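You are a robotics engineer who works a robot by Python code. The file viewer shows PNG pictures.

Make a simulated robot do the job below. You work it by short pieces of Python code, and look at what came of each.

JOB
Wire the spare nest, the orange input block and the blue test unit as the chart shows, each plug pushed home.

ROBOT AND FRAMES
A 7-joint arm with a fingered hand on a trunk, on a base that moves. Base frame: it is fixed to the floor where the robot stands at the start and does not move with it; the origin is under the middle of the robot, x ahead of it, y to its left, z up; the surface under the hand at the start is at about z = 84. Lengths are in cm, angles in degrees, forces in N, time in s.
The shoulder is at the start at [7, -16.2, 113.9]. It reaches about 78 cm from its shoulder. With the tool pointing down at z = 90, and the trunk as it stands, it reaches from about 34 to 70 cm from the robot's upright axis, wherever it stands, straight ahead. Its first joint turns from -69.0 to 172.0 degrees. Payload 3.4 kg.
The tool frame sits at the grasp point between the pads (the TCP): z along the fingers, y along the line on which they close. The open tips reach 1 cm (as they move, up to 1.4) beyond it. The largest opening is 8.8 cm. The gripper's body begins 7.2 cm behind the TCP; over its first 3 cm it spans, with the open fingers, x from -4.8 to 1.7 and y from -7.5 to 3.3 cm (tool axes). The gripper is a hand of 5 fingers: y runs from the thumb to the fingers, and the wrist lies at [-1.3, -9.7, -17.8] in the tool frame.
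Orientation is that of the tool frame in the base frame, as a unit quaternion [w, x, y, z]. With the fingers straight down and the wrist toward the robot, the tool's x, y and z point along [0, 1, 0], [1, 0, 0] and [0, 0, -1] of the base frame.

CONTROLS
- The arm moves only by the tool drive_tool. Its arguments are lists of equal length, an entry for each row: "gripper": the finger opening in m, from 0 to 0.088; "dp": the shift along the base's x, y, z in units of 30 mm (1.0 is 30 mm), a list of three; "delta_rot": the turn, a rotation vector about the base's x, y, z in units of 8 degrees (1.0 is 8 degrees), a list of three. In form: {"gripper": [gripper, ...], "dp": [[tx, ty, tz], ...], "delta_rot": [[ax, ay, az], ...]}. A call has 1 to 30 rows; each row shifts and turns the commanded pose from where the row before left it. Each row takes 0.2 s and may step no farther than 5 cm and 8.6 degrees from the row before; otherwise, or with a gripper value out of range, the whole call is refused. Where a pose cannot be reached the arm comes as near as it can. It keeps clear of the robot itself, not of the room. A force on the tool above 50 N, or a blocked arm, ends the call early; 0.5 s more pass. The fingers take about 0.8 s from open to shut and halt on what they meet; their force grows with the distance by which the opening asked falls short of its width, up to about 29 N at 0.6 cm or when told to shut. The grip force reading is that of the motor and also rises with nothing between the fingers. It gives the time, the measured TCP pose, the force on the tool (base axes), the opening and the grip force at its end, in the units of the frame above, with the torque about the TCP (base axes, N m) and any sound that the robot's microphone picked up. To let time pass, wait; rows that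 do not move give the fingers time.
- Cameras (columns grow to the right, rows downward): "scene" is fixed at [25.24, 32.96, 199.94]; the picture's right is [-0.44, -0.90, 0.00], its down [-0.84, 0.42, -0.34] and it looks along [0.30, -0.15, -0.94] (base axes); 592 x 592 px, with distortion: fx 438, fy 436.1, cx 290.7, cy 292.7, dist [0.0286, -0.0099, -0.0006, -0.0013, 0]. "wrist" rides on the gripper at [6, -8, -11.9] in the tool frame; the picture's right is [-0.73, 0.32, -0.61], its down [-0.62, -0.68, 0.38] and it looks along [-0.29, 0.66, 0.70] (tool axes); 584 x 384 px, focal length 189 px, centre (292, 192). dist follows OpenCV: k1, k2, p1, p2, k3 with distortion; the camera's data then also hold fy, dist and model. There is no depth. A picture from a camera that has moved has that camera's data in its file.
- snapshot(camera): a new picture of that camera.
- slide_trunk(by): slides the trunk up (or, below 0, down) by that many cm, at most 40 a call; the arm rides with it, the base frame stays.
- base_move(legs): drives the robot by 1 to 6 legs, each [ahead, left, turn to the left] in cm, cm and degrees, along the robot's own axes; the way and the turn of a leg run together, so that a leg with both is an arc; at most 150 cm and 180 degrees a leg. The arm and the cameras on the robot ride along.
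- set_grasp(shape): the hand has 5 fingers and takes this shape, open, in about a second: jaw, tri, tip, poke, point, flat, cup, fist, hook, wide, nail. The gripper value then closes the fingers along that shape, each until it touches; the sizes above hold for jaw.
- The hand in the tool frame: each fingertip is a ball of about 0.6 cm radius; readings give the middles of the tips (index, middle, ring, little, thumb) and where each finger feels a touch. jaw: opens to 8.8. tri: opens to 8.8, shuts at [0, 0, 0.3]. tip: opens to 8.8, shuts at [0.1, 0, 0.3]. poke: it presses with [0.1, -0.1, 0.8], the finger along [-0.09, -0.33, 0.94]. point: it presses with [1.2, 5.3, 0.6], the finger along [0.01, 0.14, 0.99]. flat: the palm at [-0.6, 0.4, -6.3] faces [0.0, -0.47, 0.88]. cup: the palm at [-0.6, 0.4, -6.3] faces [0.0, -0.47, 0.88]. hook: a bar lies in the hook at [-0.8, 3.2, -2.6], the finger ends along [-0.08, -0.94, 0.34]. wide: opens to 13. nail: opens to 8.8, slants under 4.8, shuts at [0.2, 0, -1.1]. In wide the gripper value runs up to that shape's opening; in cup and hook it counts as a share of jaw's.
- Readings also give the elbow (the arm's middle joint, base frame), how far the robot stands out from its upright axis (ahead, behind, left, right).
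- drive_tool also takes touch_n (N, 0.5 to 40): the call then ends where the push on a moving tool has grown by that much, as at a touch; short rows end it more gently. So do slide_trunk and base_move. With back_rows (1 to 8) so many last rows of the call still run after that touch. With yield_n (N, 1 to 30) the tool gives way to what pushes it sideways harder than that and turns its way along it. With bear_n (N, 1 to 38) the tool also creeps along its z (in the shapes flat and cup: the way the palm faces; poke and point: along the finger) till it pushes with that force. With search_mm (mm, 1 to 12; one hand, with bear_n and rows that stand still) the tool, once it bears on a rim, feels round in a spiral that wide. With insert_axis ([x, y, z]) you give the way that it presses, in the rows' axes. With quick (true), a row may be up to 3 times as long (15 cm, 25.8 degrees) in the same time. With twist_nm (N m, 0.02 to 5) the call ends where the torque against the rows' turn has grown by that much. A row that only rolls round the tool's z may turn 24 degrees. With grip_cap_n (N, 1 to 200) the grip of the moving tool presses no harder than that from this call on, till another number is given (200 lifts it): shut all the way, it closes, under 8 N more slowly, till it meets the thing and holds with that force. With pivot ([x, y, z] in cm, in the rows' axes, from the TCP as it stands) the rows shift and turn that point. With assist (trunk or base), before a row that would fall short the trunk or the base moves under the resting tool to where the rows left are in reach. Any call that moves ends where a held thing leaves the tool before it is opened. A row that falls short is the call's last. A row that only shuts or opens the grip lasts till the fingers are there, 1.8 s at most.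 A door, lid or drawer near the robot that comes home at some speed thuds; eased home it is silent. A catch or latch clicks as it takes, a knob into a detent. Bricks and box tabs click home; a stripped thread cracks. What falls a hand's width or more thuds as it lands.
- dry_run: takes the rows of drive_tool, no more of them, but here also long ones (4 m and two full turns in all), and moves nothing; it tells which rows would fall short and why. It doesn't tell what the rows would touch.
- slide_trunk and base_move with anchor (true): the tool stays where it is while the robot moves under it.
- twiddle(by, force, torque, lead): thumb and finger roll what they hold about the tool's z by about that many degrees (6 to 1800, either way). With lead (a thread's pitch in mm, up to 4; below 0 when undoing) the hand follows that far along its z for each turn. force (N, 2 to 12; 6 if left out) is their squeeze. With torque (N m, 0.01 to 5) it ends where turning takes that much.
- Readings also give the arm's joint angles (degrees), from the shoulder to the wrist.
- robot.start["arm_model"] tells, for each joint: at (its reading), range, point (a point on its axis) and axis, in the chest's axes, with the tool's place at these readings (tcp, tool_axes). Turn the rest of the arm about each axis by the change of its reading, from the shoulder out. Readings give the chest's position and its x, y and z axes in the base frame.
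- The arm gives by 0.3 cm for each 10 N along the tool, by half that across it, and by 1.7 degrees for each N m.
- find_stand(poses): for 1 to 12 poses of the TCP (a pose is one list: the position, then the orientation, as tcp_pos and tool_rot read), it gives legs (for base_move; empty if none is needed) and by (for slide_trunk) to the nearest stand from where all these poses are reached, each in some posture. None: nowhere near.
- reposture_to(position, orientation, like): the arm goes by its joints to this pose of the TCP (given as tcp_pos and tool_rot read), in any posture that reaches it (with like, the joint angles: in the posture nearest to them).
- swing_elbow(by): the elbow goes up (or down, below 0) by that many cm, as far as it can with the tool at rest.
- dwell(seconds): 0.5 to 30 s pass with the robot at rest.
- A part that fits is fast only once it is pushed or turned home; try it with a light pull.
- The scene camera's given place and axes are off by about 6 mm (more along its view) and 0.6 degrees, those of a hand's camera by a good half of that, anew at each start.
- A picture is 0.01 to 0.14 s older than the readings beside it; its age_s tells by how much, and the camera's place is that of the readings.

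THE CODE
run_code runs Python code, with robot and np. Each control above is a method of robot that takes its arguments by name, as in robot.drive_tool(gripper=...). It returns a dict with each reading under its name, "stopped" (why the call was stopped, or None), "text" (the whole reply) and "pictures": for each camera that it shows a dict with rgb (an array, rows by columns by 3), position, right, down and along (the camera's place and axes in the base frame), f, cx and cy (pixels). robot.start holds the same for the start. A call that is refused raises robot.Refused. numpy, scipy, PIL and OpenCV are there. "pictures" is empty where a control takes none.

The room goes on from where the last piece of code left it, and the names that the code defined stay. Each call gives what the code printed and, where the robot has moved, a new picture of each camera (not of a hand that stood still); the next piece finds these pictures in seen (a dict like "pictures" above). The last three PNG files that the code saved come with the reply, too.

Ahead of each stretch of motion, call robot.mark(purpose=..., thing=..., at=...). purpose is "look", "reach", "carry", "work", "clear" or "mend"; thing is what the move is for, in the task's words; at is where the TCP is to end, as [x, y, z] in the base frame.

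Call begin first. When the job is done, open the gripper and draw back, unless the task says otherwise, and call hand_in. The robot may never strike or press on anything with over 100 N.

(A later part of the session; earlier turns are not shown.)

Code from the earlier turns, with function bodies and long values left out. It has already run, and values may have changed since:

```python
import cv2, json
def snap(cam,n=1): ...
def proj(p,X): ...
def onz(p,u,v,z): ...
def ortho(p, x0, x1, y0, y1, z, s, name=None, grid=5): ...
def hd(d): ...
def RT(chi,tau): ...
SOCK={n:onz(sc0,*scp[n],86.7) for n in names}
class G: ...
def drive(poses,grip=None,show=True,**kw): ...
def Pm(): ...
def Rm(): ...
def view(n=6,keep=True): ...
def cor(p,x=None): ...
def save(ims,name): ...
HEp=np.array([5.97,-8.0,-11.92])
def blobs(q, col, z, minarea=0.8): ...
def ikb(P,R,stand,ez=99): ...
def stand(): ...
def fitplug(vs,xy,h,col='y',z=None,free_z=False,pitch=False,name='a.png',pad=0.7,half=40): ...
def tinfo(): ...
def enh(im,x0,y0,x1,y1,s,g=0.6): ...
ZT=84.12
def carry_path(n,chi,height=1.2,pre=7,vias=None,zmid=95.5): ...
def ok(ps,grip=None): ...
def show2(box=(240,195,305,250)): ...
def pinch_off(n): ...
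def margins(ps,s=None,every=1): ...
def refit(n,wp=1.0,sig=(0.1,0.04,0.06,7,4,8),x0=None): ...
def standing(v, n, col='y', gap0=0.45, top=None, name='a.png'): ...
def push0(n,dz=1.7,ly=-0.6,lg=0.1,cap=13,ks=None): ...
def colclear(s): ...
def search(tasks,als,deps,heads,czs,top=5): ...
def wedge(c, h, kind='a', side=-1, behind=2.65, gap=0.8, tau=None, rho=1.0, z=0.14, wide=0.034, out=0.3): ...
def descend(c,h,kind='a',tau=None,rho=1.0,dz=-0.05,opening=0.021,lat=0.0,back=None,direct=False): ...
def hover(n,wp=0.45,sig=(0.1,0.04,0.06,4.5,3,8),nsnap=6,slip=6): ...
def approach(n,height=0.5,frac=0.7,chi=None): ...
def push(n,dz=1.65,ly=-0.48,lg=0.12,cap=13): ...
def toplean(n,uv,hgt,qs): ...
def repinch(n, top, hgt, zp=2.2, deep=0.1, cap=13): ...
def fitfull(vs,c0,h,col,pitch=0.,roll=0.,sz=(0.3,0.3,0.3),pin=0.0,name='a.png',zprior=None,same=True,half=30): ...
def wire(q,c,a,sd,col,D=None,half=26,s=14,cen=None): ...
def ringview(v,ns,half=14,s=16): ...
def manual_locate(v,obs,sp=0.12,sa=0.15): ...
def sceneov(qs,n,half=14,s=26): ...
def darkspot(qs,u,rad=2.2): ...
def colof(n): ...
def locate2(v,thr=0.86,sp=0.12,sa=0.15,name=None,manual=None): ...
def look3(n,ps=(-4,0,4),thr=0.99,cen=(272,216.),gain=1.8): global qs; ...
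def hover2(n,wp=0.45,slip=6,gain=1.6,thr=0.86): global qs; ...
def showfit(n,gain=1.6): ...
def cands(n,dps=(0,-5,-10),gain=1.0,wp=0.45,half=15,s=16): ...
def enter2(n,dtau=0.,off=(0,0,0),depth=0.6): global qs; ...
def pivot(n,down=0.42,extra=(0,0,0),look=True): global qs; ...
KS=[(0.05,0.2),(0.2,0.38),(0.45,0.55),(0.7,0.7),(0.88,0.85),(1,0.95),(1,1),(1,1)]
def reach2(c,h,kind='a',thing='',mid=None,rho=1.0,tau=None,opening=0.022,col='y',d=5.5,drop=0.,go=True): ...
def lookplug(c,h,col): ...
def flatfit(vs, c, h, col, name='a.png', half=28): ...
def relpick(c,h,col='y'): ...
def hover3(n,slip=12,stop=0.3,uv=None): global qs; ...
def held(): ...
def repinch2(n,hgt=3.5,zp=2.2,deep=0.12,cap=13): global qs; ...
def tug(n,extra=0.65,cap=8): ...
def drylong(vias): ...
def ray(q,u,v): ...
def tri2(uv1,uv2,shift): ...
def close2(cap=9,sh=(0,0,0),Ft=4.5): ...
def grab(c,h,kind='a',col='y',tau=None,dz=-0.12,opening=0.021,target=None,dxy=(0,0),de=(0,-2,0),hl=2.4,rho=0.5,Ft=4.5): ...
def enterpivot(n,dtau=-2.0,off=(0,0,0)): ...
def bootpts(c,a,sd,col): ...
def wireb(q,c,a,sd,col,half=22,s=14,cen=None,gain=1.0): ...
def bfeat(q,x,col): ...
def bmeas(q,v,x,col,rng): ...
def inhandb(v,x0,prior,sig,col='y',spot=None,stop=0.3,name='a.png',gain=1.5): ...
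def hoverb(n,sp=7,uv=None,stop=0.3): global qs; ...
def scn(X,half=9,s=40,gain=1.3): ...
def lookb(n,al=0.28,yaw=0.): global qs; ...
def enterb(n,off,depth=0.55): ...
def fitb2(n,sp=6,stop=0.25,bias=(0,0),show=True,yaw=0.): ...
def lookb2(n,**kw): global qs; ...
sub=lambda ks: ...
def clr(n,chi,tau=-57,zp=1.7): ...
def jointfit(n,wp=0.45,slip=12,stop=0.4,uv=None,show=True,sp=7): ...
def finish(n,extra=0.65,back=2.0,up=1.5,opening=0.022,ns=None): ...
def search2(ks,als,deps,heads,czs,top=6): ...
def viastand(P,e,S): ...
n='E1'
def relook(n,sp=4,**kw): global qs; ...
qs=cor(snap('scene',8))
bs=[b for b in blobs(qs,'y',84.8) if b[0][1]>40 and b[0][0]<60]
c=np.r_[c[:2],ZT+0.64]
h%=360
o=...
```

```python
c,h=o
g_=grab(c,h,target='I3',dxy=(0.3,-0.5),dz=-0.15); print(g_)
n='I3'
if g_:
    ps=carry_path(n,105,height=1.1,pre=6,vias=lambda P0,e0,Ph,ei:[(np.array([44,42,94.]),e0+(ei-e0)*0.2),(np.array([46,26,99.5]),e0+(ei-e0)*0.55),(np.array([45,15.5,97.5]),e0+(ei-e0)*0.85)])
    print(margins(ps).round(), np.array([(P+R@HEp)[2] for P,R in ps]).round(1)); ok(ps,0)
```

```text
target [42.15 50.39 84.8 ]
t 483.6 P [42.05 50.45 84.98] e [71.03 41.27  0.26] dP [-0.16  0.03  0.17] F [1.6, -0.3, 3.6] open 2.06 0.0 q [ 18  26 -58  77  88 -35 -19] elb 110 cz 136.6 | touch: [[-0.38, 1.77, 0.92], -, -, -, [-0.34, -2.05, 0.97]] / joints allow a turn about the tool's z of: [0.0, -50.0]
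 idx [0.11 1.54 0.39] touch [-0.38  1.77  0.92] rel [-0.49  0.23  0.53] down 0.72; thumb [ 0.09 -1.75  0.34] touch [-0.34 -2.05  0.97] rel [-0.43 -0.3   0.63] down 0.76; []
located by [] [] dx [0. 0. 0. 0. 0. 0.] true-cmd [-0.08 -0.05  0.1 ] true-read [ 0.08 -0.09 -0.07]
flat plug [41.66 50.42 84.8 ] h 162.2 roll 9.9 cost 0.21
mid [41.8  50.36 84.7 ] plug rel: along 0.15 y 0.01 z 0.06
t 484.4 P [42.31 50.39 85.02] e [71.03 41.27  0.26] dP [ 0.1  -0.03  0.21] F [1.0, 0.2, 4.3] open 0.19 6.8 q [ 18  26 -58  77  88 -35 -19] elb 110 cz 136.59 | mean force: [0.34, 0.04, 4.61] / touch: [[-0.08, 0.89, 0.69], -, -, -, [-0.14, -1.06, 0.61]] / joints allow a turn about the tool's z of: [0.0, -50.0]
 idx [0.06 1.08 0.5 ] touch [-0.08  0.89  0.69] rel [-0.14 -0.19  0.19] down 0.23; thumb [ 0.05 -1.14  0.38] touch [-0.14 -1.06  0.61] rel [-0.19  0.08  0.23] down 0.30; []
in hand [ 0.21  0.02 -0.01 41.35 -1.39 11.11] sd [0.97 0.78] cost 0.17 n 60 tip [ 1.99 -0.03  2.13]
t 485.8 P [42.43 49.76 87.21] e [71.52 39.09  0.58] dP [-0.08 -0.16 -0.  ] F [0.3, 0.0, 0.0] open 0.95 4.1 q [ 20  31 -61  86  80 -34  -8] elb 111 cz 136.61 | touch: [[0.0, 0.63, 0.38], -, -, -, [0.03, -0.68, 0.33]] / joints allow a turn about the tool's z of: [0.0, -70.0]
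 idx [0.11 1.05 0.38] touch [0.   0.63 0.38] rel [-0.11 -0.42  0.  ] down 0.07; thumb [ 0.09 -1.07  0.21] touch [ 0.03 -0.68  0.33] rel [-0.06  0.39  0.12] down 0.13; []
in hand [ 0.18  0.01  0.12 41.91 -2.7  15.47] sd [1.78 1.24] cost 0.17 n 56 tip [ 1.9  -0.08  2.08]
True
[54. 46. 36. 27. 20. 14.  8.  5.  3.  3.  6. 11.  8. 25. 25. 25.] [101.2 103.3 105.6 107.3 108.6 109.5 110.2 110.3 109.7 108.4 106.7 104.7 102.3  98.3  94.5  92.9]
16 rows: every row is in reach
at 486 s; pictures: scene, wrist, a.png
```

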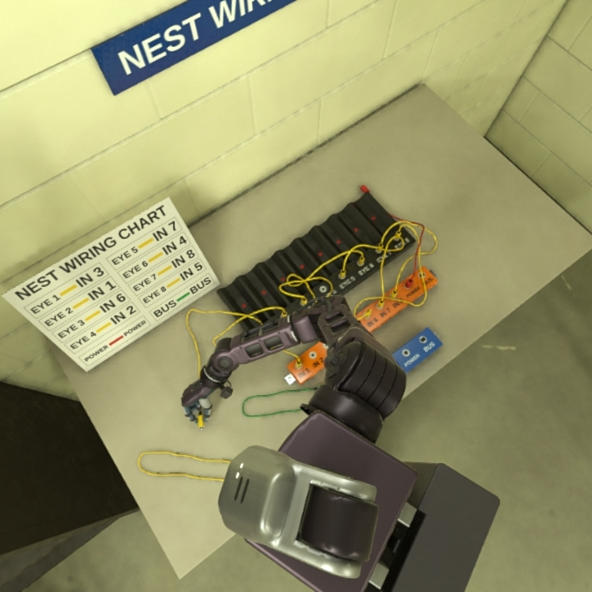

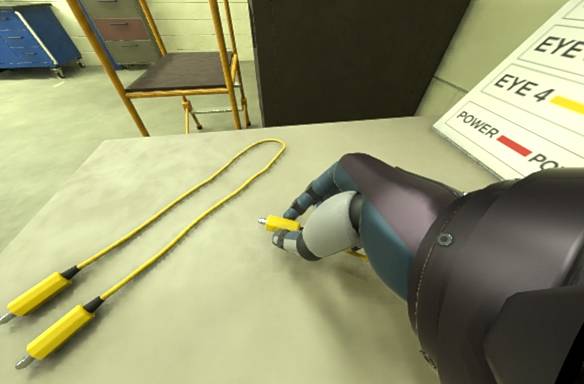

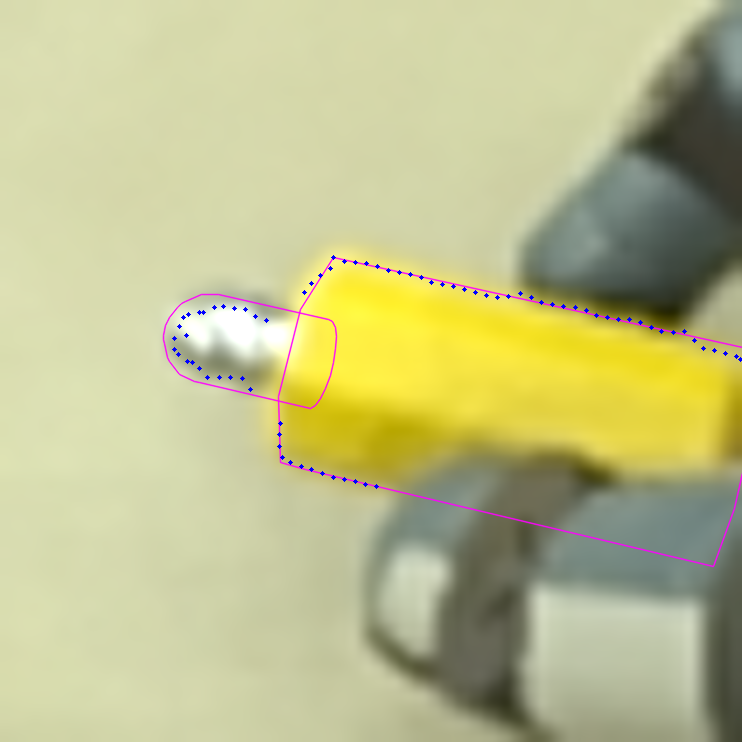

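```python
ps2=carry_path(n,105,height=1.1,pre=6,vias=lambda P0,e0,Ph,ei:[(np.array([45,42,93.]),e0+(ei-e0)*0.33),(np.array([47,27,98.5]),e0+(ei-e0)*0.8),(np.array([45.3,15.5,96.5]),e0+(ei-e0)*0.94)])
print(margins(ps2).round(), np.array([(P+R@HEp)[2] for P,R in ps2]).round(1))
if margins(ps2).min()>margins(ps).min() and ok(ps2,0): ps=ps2
drive(ps,0.0); print(held()); G.nospot=True
if held(): hover3(n,slip=5)
```

```text
[55. 49. 41. 34. 28. 22. 16. 12.  8.  5.  4.  6. 10. 15. 22. 26. 25. 25.] [100.9 102.1 103.5 104.6 105.4 105.9 106.2 106.3 106.2 105.9 105.2 104.  102.8 101.4  99.9  97.5  94.5  92.9]
18 rows: every row is in reach
t 490.5 P [44.84 12.76 91.17] e [105.19 -53.98  -2.47] dP [-0.02 -0.01  0.08] F [-0.2, 0.0, 0.2] open 0.95 4.5 q [ -41   73  -52  103 -113  -54   87] elb 127 cz 136.52 | touch: [[0.01, 0.52, 0.4], -, -, -, [0.09, -0.67, 0.28]] / joints allow a turn about the tool's z of: [130.0, -40.0]
True
located by ['I2', 'I3'] ['I5', 'I4', 'E3', 'I1'] dx [-0.03  0.14 -0.18 -0.08 -0.02 -0.02] true-cmd [-0.21 -0.28  0.02] true-read [-0.19 -0.27 -0.06]
in hand [ 0.26 -0.04  0.16 36.39 -0.09  8.54] sd [1.72 1.11] cost 0.46 n 62 tip [ 2.1  -0.03  1.95]
in hand [ 0.25 -0.04  0.16 36.44  0.01  8.59] sd [1.69 1.1 ] cost 0.46 n 62 tip [ 2.1  -0.03  1.95]
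in hand [ 0.26 -0.04  0.16 36.4  -0.06  8.62] sd [1.73 1.11] cost 0.45 n 62 tip [ 2.1  -0.03  1.95]
in hand [ 0.26 -0.06  0.18 36.21  0.38 22.17] sd [1.78 1.11] cost 0.44 n 61 tip [ 2.1  -0.03  1.97]
in hand [ 0.26 -0.04  0.16 36.39 -0.02  8.68] sd [1.7 1.1] cost 0.46 n 62 tip [ 2.1  -0.03  1.95]
joint [ 0.26 -0.04  0.18 36.15 -0.23 19.48] spot None res [0. 0.] sd 2.798637612382201
top seen-model px [-0.25  0.18]
tip-socket [-0.11 -0.08  1.05] lean [-0.54  2.28] camera z 92.9
at 491 s; pictures: scene, wrist, a.png
```

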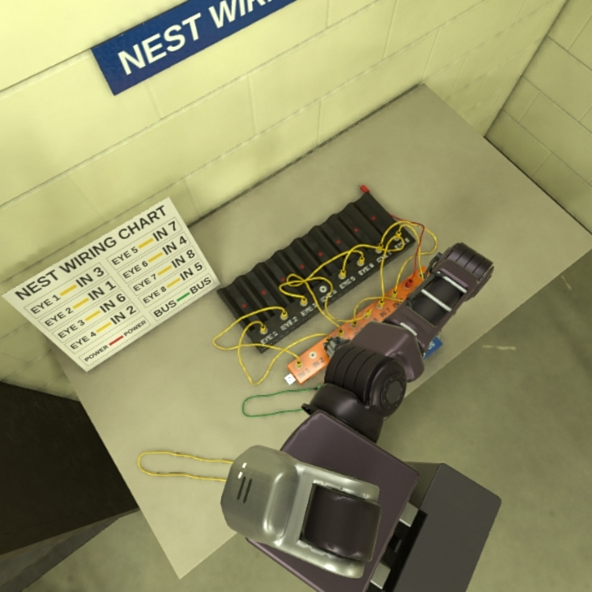

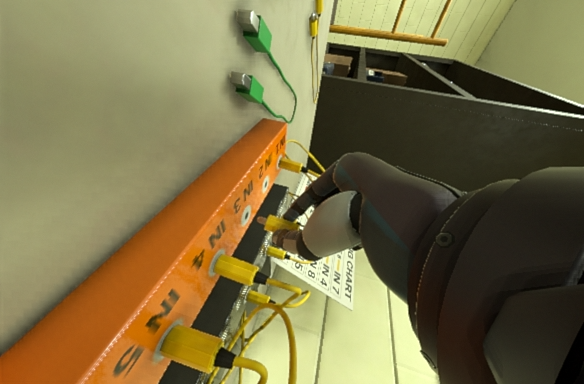

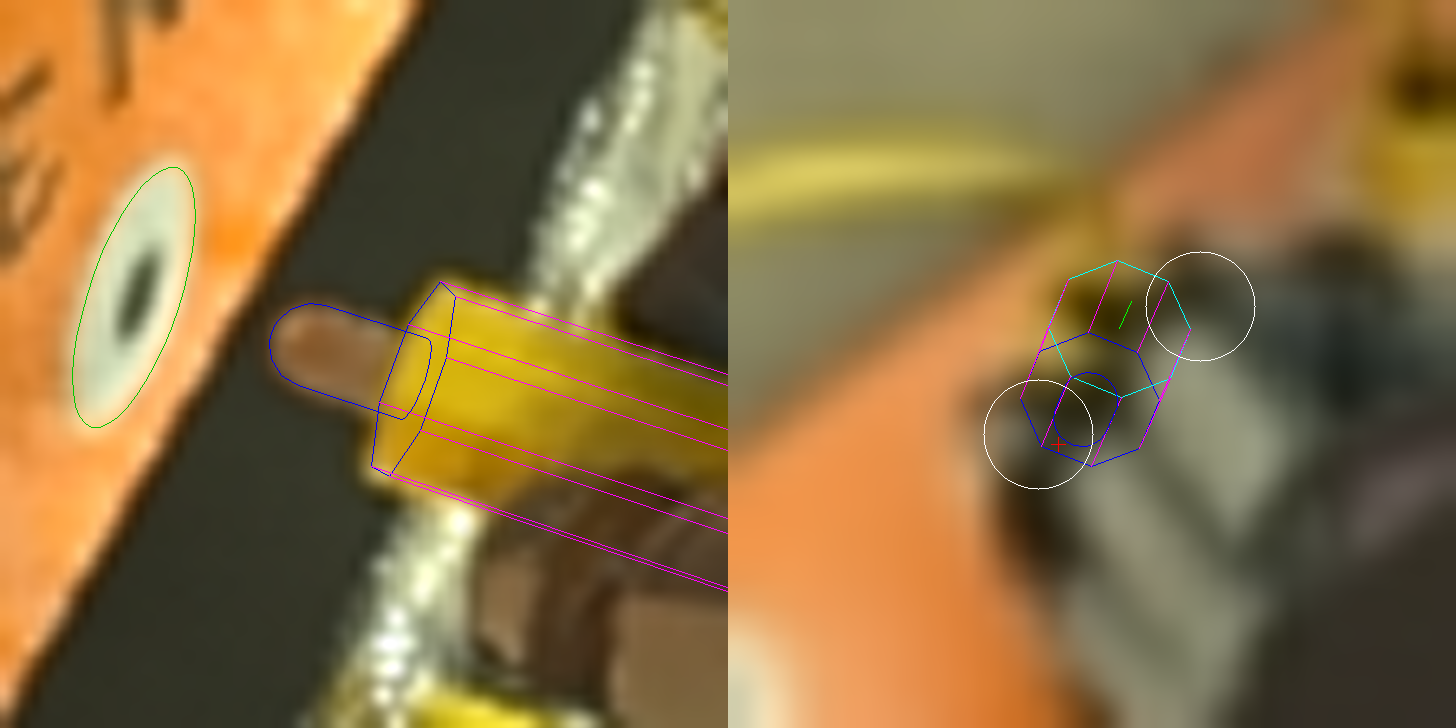

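```python
G.nospot=False; jointfit(n,slip=5,stop=0.3,show=False)
G.thing='yellow lead plug into IN 3'
print(enterpivot(n,dtau=0.0))
```

```text
joint [ 0.26 -0.03  0.18 35.44 -0.99 18.45] spot [328.94 340.44] res [-0.12  0.16] sd 2.1871414892675802
tip-socket [-0.14 -0.11  1.05] lean [-1.03  1.35] camera z 92.9
t 493.1 P [44.91 12.9  89.64] e [105.19 -53.98  -2.47] dP [0. 0. 0.] F [-0.3, 0.4, 0.1] open 0.99 5.7 q [ -39   70  -53  100 -115  -52   89] elb 125 cz 136.52 | touch: [[0.03, 0.58, 0.39], -, -, -, [0.01, -0.74, 0.31]] / joints allow a turn about the tool's z of: [130.0, -40.0] / stopped in row 10: the force on the tool changed by as much as was asked; the commanded pose now lies on the row's line, as far along as the tool got
STOPPED: stopped in row 10: the force on the tool changed by as much as was asked; the commanded pose now lies on the row's line, as far along as the tool got
 idx [0.09 1.01 0.34] touch [0.03 0.58 0.39] rel [-0.06 -0.43  0.05] down -0.00; thumb [ 0.09 -1.07  0.21] touch [ 0.01 -0.74  0.31] rel [-0.08  0.33  0.1 ] down -0.02; []
tip at [-0.06  0.02 -0.48]
pinch-socket: g -0.20 y 0.00 z 2.13 force g -0.2 y 0.5 z 0.1
located by [] ['I5', 'I4', 'E3', 'I1'] dx [-0.02 -0.03 -0.2  -0.03 -0.02  0.  ] true-cmd [-0.17 -0.26 -0.04] true-read [-0.17 -0.26 -0.04]
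joint [ 0.33 -0.06  0.19 35.16 -0.13 27.14] spot [328.19 341.06] res [ 0.2  -0.47] sd 2.4823504878219715
top seen-model px [ 0.21 -0.47]
tip-socket [-0.05  0.04 -0.53] lean [-1.46  2.08] camera z 91.4
axis at pinch [ 0.02 -0.06  2.14]
t 494.7 P [44.81 12.95 89.61] e [105.19 -54.08  -2.46] dP [-0.08 -0.01  0.39] F [-0.3, -1.2, 4.6] open 0.98 10.1 q [ -38   70  -53   99 -115  -52   89] elb 125 cz 136.52 | touch: [[0.01, 0.67, 0.26], -, -, -, [-0.05, -0.69, 0.27]] / joints allow a turn about the tool's z of: [130.0, -40.0]
 idx [0.09 1.01 0.34] touch [0.01 0.67 0.26] rel [-0.08 -0.34 -0.08] down -0.10; thumb [ 0.06 -1.06  0.26] touch [-0.05 -0.69  0.27] rel [-0.11  0.37  0.01] down -0.10; []
located by ['I2'] ['I5', 'I4', 'E3', 'I1'] dx [-0.05 -0.06 -0.19  0.02 -0.03 -0.  ] true-cmd [-0.19 -0.16  0.31] true-read [-0.11 -0.16 -0.08]
pinch-socket: g -0.15 y 0.16 z 2.08 force g -0.6 y -1.1 z 4.6
joint [ 0.26 -0.06  0.2  33.79 -5.43 31.49] spot [326.81 341.94] res [-0.15 -0.14] sd 2.5790856778577664
top seen-model px [-0.15 -0.14]
tip-socket [-0.05 -0.04 -0.53] lean [-1.36 -3.32] camera z 91.3
True
at 495 s; pictures: scene, wrist, a.png
```

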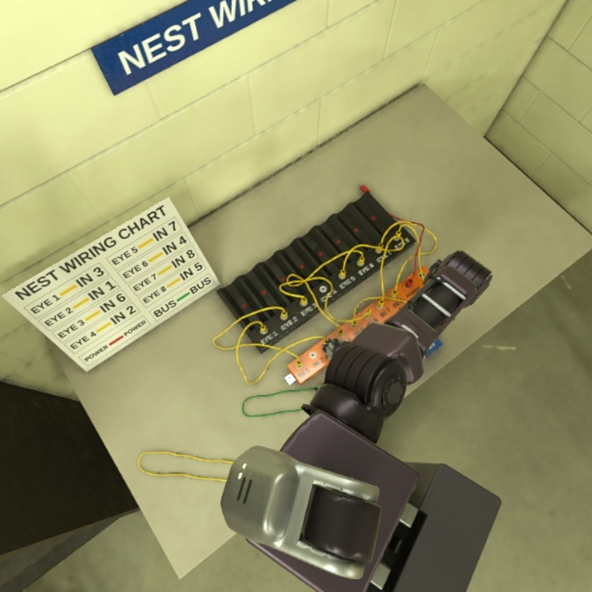

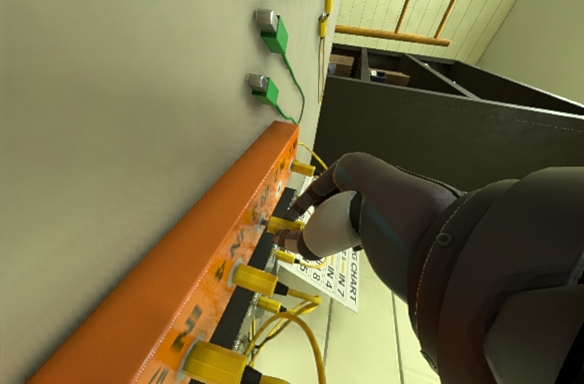

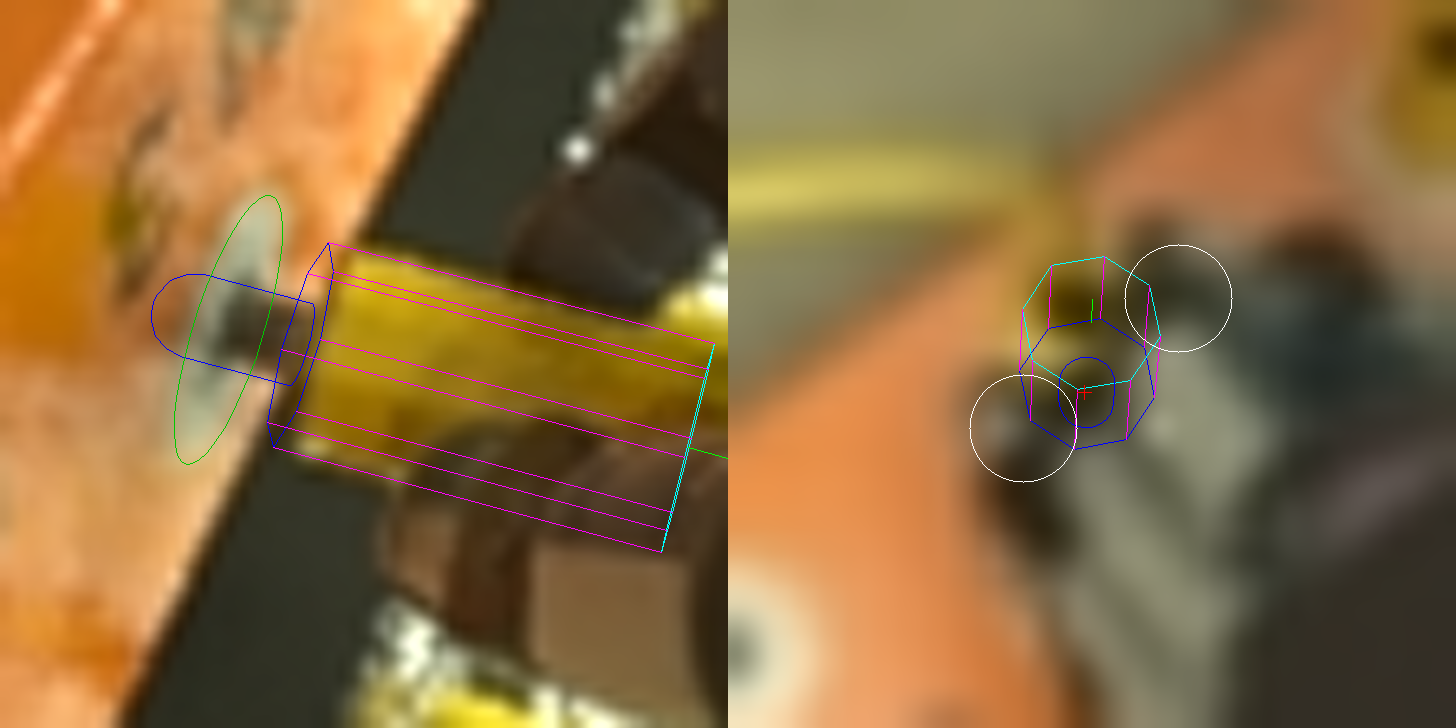

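```python
r=push0(n,dz=1.2,ly=-0.5,lg=0.06,cap=13,ks=KS); print(G.snap); show2()
if G.snap: print(finish(n,extra=0.65))
```

```text
t 496.5 P [44.4  12.55 88.41] e [105.24 -54.09  -2.56] dP [-0.68  0.06  0.39] F [-8.6, -1.3, 11.9] open 0.76 13.0 q [ -37   68  -54   96 -118  -53   92] elb 125 cz 136.62 | touch: [[-0.2, 0.73, 0.64], -, -, -, [-0.36, -0.35, 0.69]] / joints allow a turn about the tool's z of: [120.0, -40.0]
 idx [0.09 0.81 0.26] touch [-0.2   0.73  0.64] rel [-0.29 -0.08  0.38] down -0.01; thumb [ 0.05 -0.43  0.01] touch [-0.36 -0.35  0.69] rel [-0.41  0.08  0.68] down 0.06; []
pinch-socket: g -0.79 y 0.10 z 0.99 force g -8.6 y 1.0 z 11.9
False
at 497 s; pictures: scene, wrist, b.png
```

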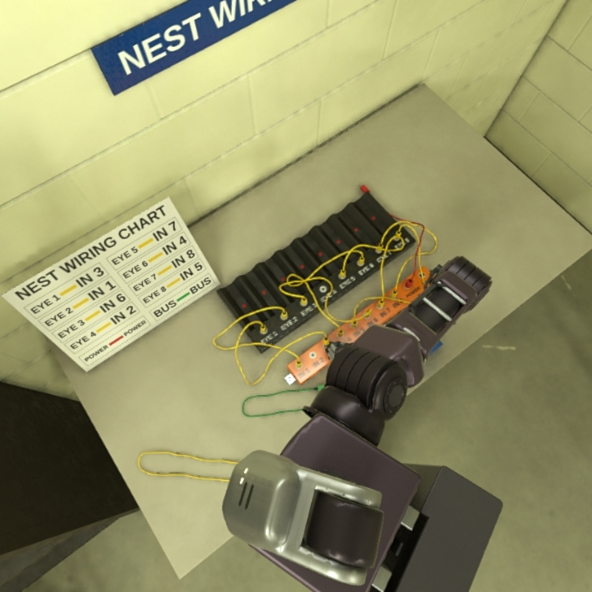

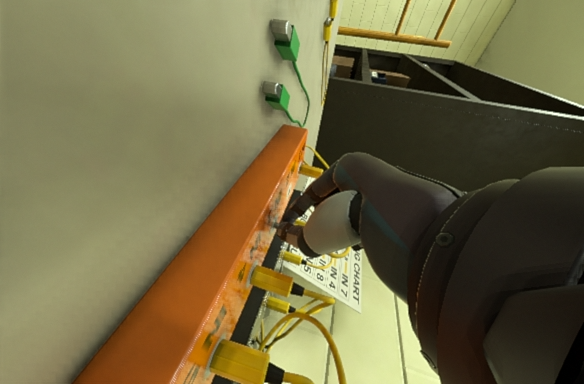

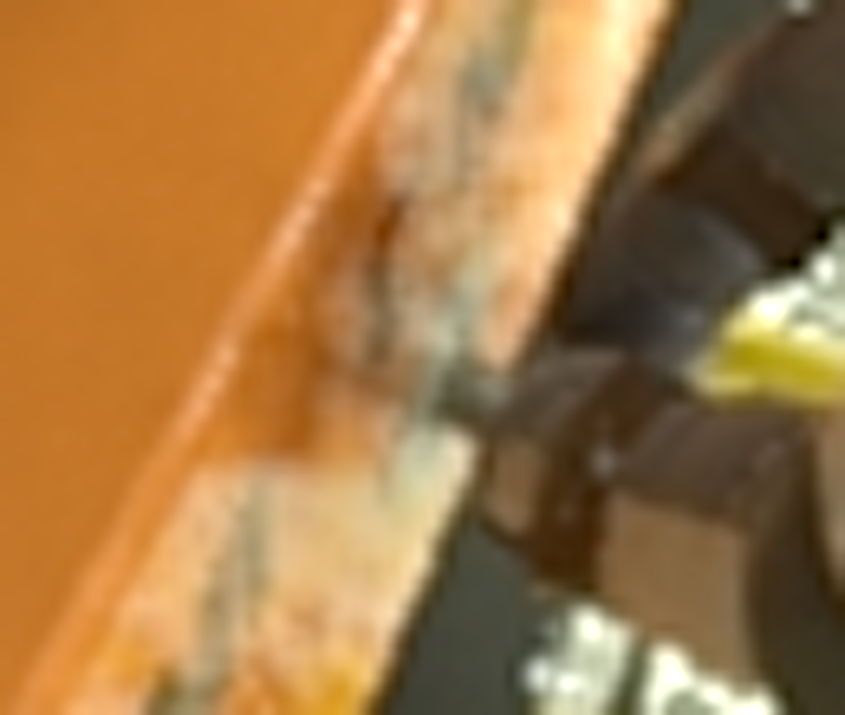

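```python
robot.mark(purpose='mend',thing='yellow lead plug in IN 3 (pinch again)',at=(SOCK[n]+[0,0,2.4]).tolist())
P1=G.P.copy(); g=hd(G.e[0]-90); P2=Pm()+[0,0,0.05]+0.03*g; P3=P2+[0,0,0.35]+0.1*g
r=drive([(P1+(P2-P1)*0.6,G.R),(P2,G.R),(P2+(P3-P2)*0.4,G.R),(P3,G.R),(P3,G.R),(P3,G.R)],[0,0,0.021,0.021,0.021,0.021]); tinfo()
G.w=w=view(6,keep=False); locate2(w); qs=cor(snap('scene',6)); G.bias=G.Pt-Pm(); pinch_off(n)
u=proj(qs,SOCK[n]+[0,0,3.5]); ds=darkspot(qs,u,3); print('top',onz(qs,ds[0],ds[1],SOCK[n][2]+3.5)-SOCK[n])
im,T_=scn(SOCK[n]+[0,0,3],9,40); cv2.drawMarker(im,tuple(int(t) for t in T_(SOCK[n]+[0,0,3.5])),(0,0,255),cv2.MARKER_CROSS,15,1)
save([enh(w['rgb'],245,198,305,243,16,0.8),im],'a.png')
```

```text
t 498.1 P [44.5  12.64 89.04] e [104.99 -53.99  -2.58] dP [-0.03  0.06  0.23] F [0.1, 0.0, 0.2] open 2.23 0.1 q [ -38   69  -53   98 -116  -53   90] elb 125 cz 136.59 | mean force: [-0.47, 0.08, -0.52] / joints allow a turn about the tool's z of: [120.0, -40.0]
 idx [0.01 1.75 0.3 ] thumb [ 0.   -1.88  0.29] []
located by [] ['I5', 'I4', 'E3', 'I1'] dx [-0.01 -0.08 -0.21 -0.   -0.01  0.  ] true-cmd [-0.15 -0.18  0.18] true-read [-0.13 -0.24 -0.05]
pinch-socket: g -0.54 y -0.17 z 1.60 force g -0.4 y 0.2 z -0.5
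top [0.51 0.17 3.5 ]
at 498 s; pictures: scene, wrist, a.png
```

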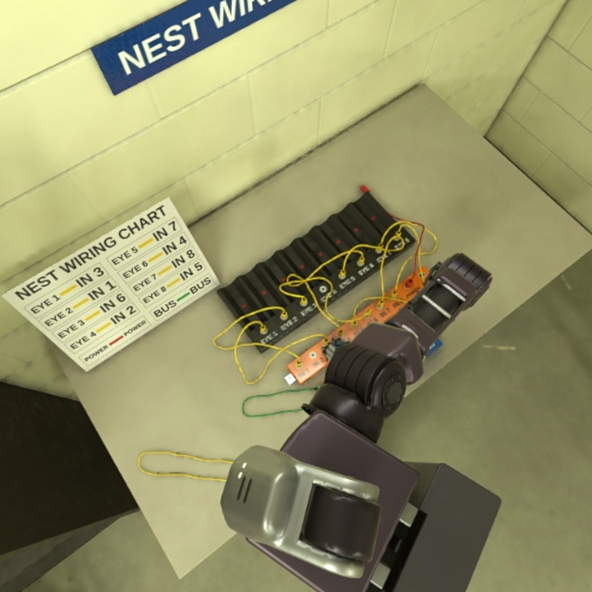

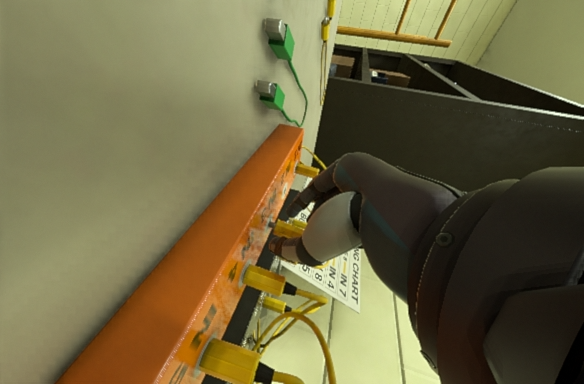

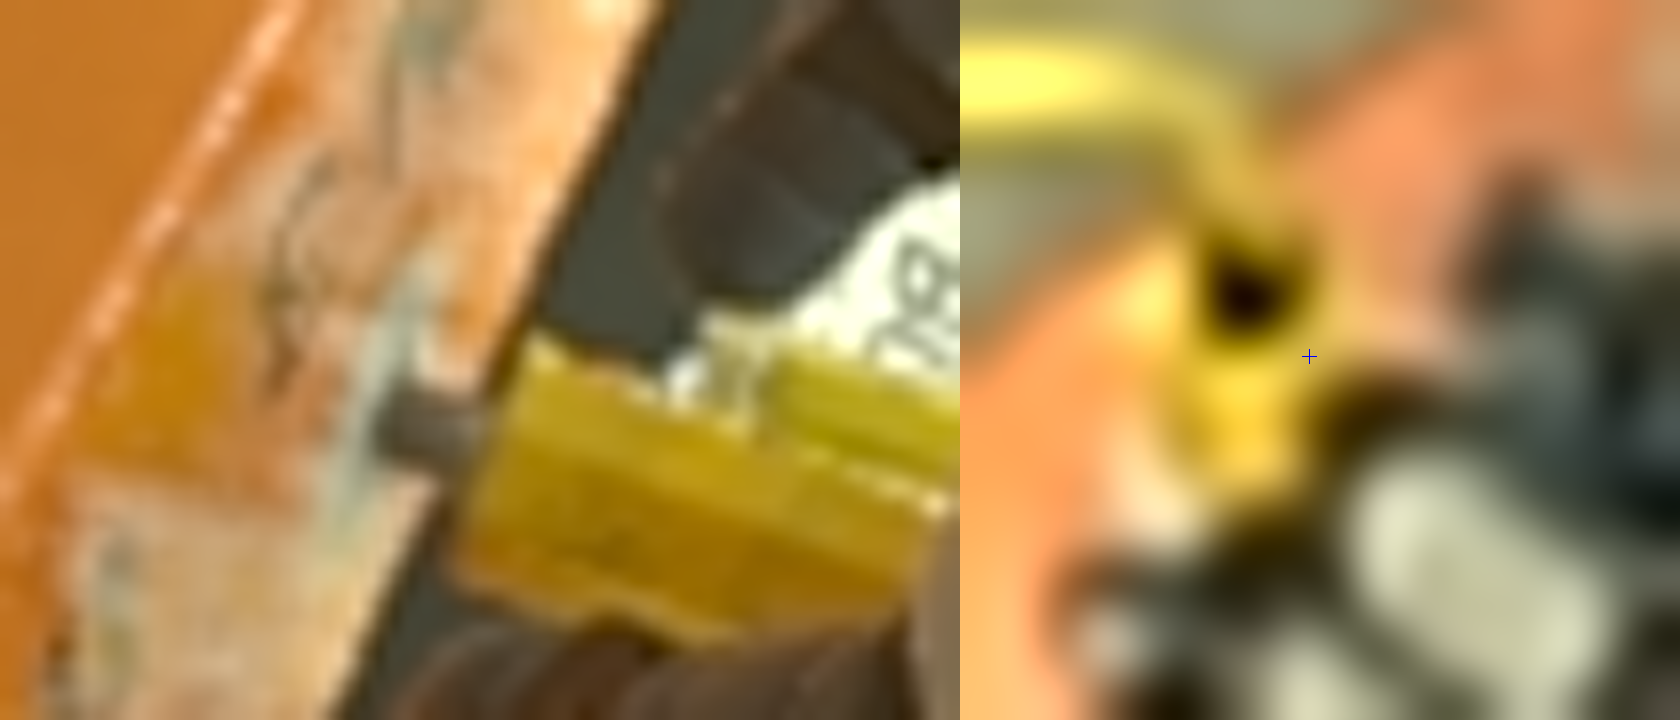

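```python
r=repinch2(n,hgt=3.65,zp=2.2,deep=0.16); print(G.axoff)
```

```text
top [0.49 0.2  3.65] shift [0.96 0.52 0.63]
t 500.6 P [45.5  13.21 89.49] e [104.99 -53.99  -2.58] dP [0.02 0.11 0.05] F [-0.2, 1.0, -0.1] open 0.97 13.1 q [ -38   70  -53  100 -115  -52   89] elb 125 cz 136.59 | mean force: [0.13, 0.23, 0.12] / touch: [[0.04, 0.58, 0.25], -, -, -, [0.12, -0.62, 0.14]] / joints allow a turn about the tool's z of: [130.0, -40.0]
 idx [0.04 0.83 0.33] touch [0.04 0.58 0.25] rel [ 0.   -0.25 -0.08] down -0.04; thumb [ 0.01 -0.83  0.15] touch [ 0.12 -0.62  0.14] rel [ 0.11  0.21 -0.01] down 0.07; []
located by [] ['I4', 'E3', 'I1'] dx [-0.   -0.04 -0.08 -0.06 -0.02  0.01] true-cmd [-0.1  -0.07  0.1 ] true-read [-0.11 -0.17  0.05]
pinch-socket: g 0.55 y 0.24 z 2.16 force g 0.2 y 0.2 z 0.1
joint [ 0.3   0.09 -0.31 35.35 -4.81 -7.18] spot None res [0. 0.] sd 3.197410789251565
top seen-model px [-1.76  1.49]
tip-socket [ 0.15  0.27 -0.49] lean [-0.02 -2.42] camera z 91.4
[0.31 0.13 2.2 ]
at 501 s; pictures: scene, wrist, a.png
```

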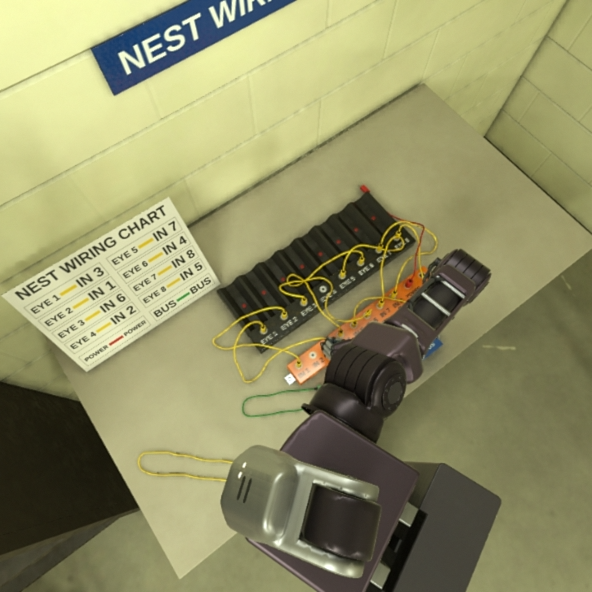

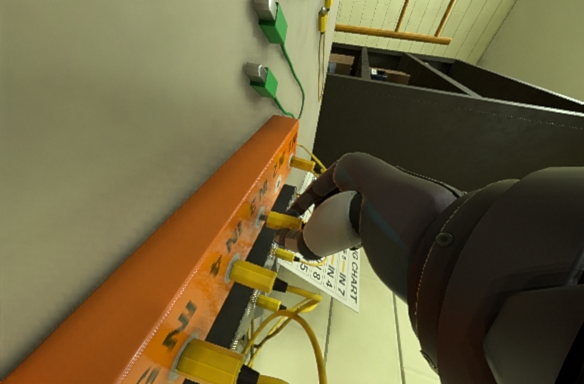

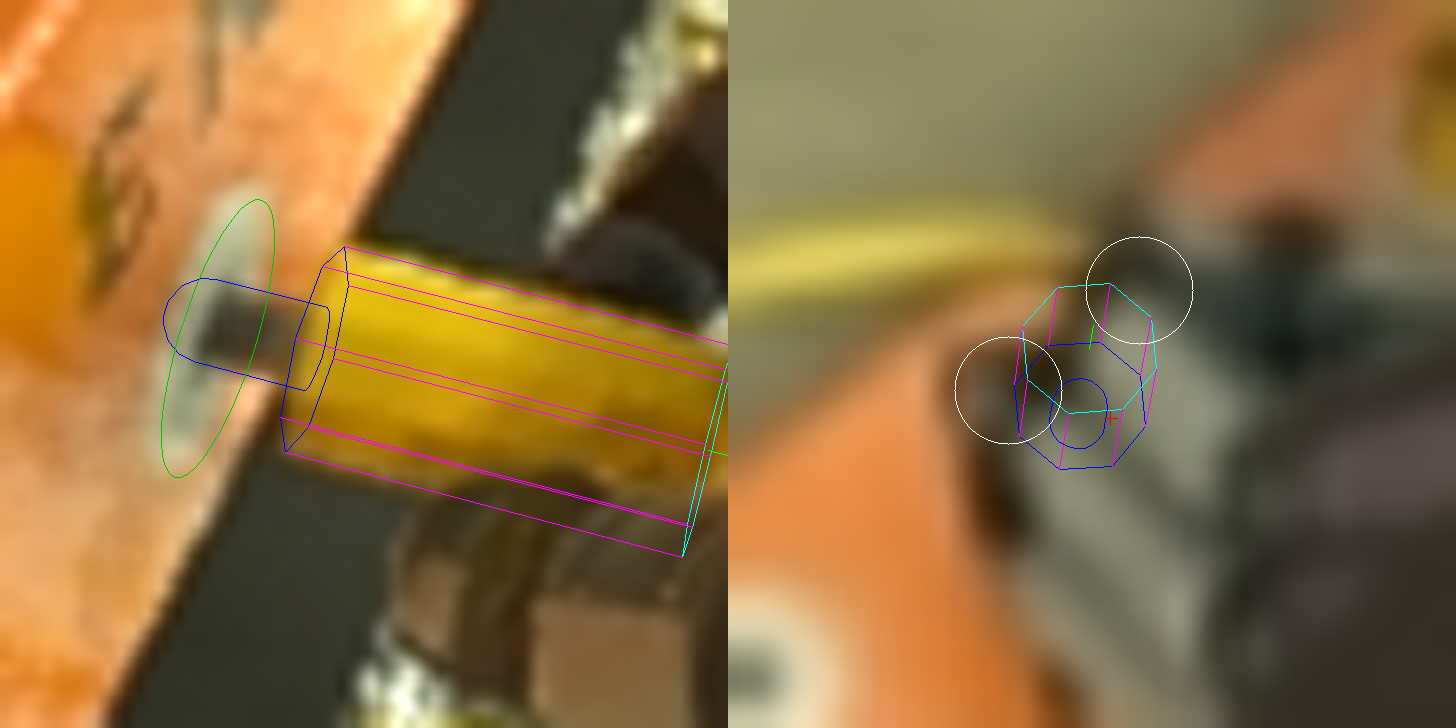

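```python
def push2(n,ug,uy,dz=1.3,ly=-0.4,lg=0.0,cap=13):
    # first upright (ug,uy), then push with the thumb's give made up for
    P1=G.P.copy(); y=hd(G.e[0]); g=hd(G.e[0]-90); U=ug*g+uy*y; sh=ly*y+lg*g
    r=drive([(P1-[0,0,dz*k]+sh*l+U*u,G.R) for k,l,u in((0.04,0,0.5),(0.12,0.12,0.95),(0.3,0.35,1),(0.52,0.55,1),(0.73,0.72,1),(0.9,0.87,1),(1,0.96,1),(1,1,1),(1,1,1))],0.0,grip_cap_n=cap); tinfo(); pinch_off(n)
    G.w2=view(2,keep=False); G.snap='snap' in r['text'] or 'click' in r['text']; return r
robot.mark(purpose='work',thing=G.thing,at=(G.P-[0,0,1.0]).tolist())
r=push2(n,-0.26,-0.1,dz=1.35,ly=-0.4); print(G.snap); show2()
if G.snap: print(finish(n,extra=0.65))
```

```text
t 502.6 P [45.76 12.85 88.77] e [105.15 -54.39  -2.83] dP [0.4  0.3  0.68] F [4.3, 5.0, 11.1] open 0.92 13.0 q [ -36   68  -53   96 -117  -52   92] elb 125 cz 136.51 | touch: [[0.1, 0.8, -0.09], -, -, -, [-0.09, -0.19, -0.39]] / joints allow a turn about the tool's z of: [120.0, -40.0]
 idx [0.04 0.83 0.33] touch [ 0.1   0.8  -0.09] rel [ 0.06 -0.03 -0.42] down -0.19; thumb [-0.35 -0.45 -0.1 ] touch [-0.09 -0.19 -0.39] rel [ 0.26  0.26 -0.29] down 0.03; []
pinch-socket: g 0.71 y 0.01 z 1.67 force g 5.5 y 3.7 z 11.1
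False
at 503 s; pictures: scene, wrist, b.png
```

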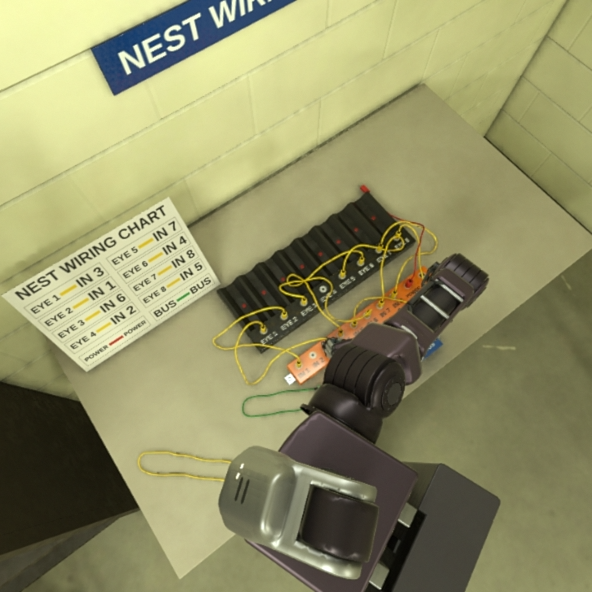

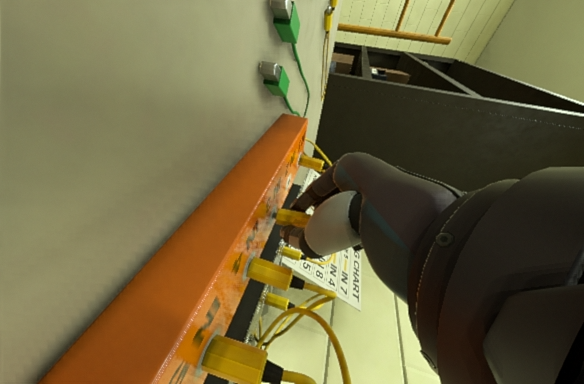

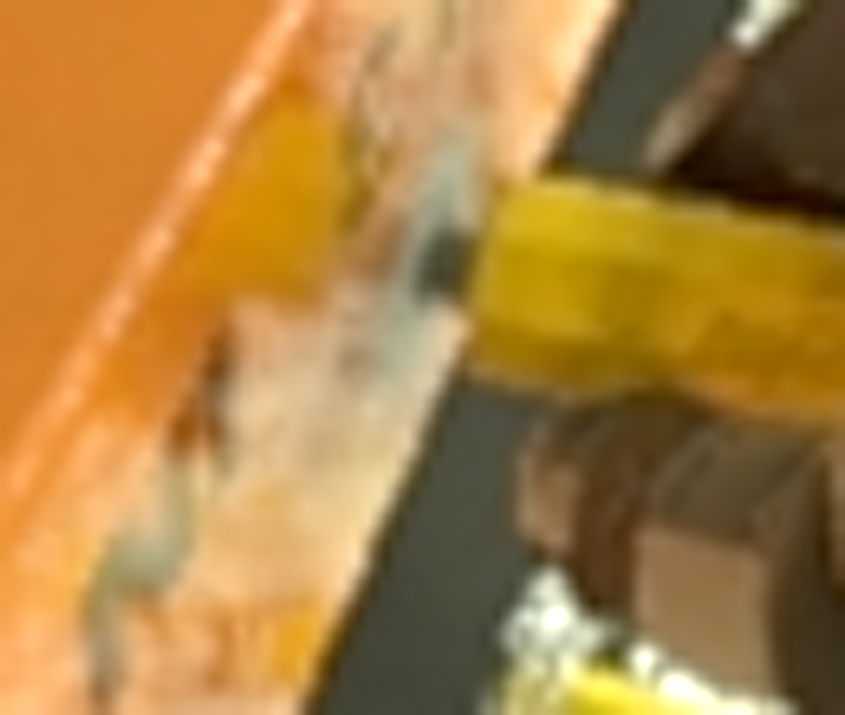

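```python
robot.mark(purpose='mend',thing='yellow lead plug in IN 3 (pinch again)',at=(SOCK[n]+[0,0,2.1]).tolist())
P1=G.P.copy(); g=hd(G.e[0]-90); y=hd(G.e[0]); P2=Pm()+[0,0,0.0]-0.1*g; P3=P2+[0,0,0.3]-0.4*g+0.1*y
r=drive([(P1+(P2-P1)*0.6,G.R),(P2,G.R),(P2+(P3-P2)*0.15,G.R),(P2+(P3-P2)*0.6,G.R),(P3,G.R),(P3,G.R)],[0,0,0.021,0.021,0.021,0.021]); tinfo()
G.w=w=view(6,keep=False); locate2(w); qs=cor(snap('scene',6)); G.bias=G.Pt-Pm(); pinch_off(n)
u=proj(qs,SOCK[n]+[0,0,3.4]); ds=darkspot(qs,u,3); print('top',None if ds is None else onz(qs,ds[0],ds[1],SOCK[n][2]+3.4)-SOCK[n])
im,T_=scn(SOCK[n]+[0,0,3],9,40); cv2.drawMarker(im,tuple(int(t) for t in T_(SOCK[n]+[0,0,3.4])),(0,0,255),cv2.MARKER_CROSS,15,1)
save([enh(w['rgb'],245,198,305,243,16,0.8),im],'b.png')
x,(c_,a_,s_)=standing(w,n,gap0=0.4)
```

```text
t 504.5 P [45.28 12.75 89.34] e [105.19 -54.08  -2.46] dP [ 0.03 -0.07  0.27] F [0.0, -0.6, -0.6] open 2.06 0.1 q [ -38   70  -53   98 -116  -52   90] elb 125 cz 136.7 | joints allow a turn about the tool's z of: [130.0, -40.0]
 idx [0.01 1.61 0.37] thumb [ 0.02 -1.74  0.33] []
located by [] ['I5', 'I4', 'E3', 'I1'] dx [-0.02 -0.05 -0.24 -0.03 -0.03  0.  ] true-cmd [-0.12 -0.19  0.21] true-read [-0.15 -0.13 -0.06]
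pinch-socket: g 0.29 y -0.15 z 1.84 force g -0.2 y -0.6 z -0.6
top [ 0.3  -0.01  3.4 ]
gap 0.45 lean x -3.1 y 3.4 roll 3.7 [-0.02  0.  ] [0.05 2.72 2.8  4.08]
at 505 s; pictures: scene, wrist, b.png, a.png
```

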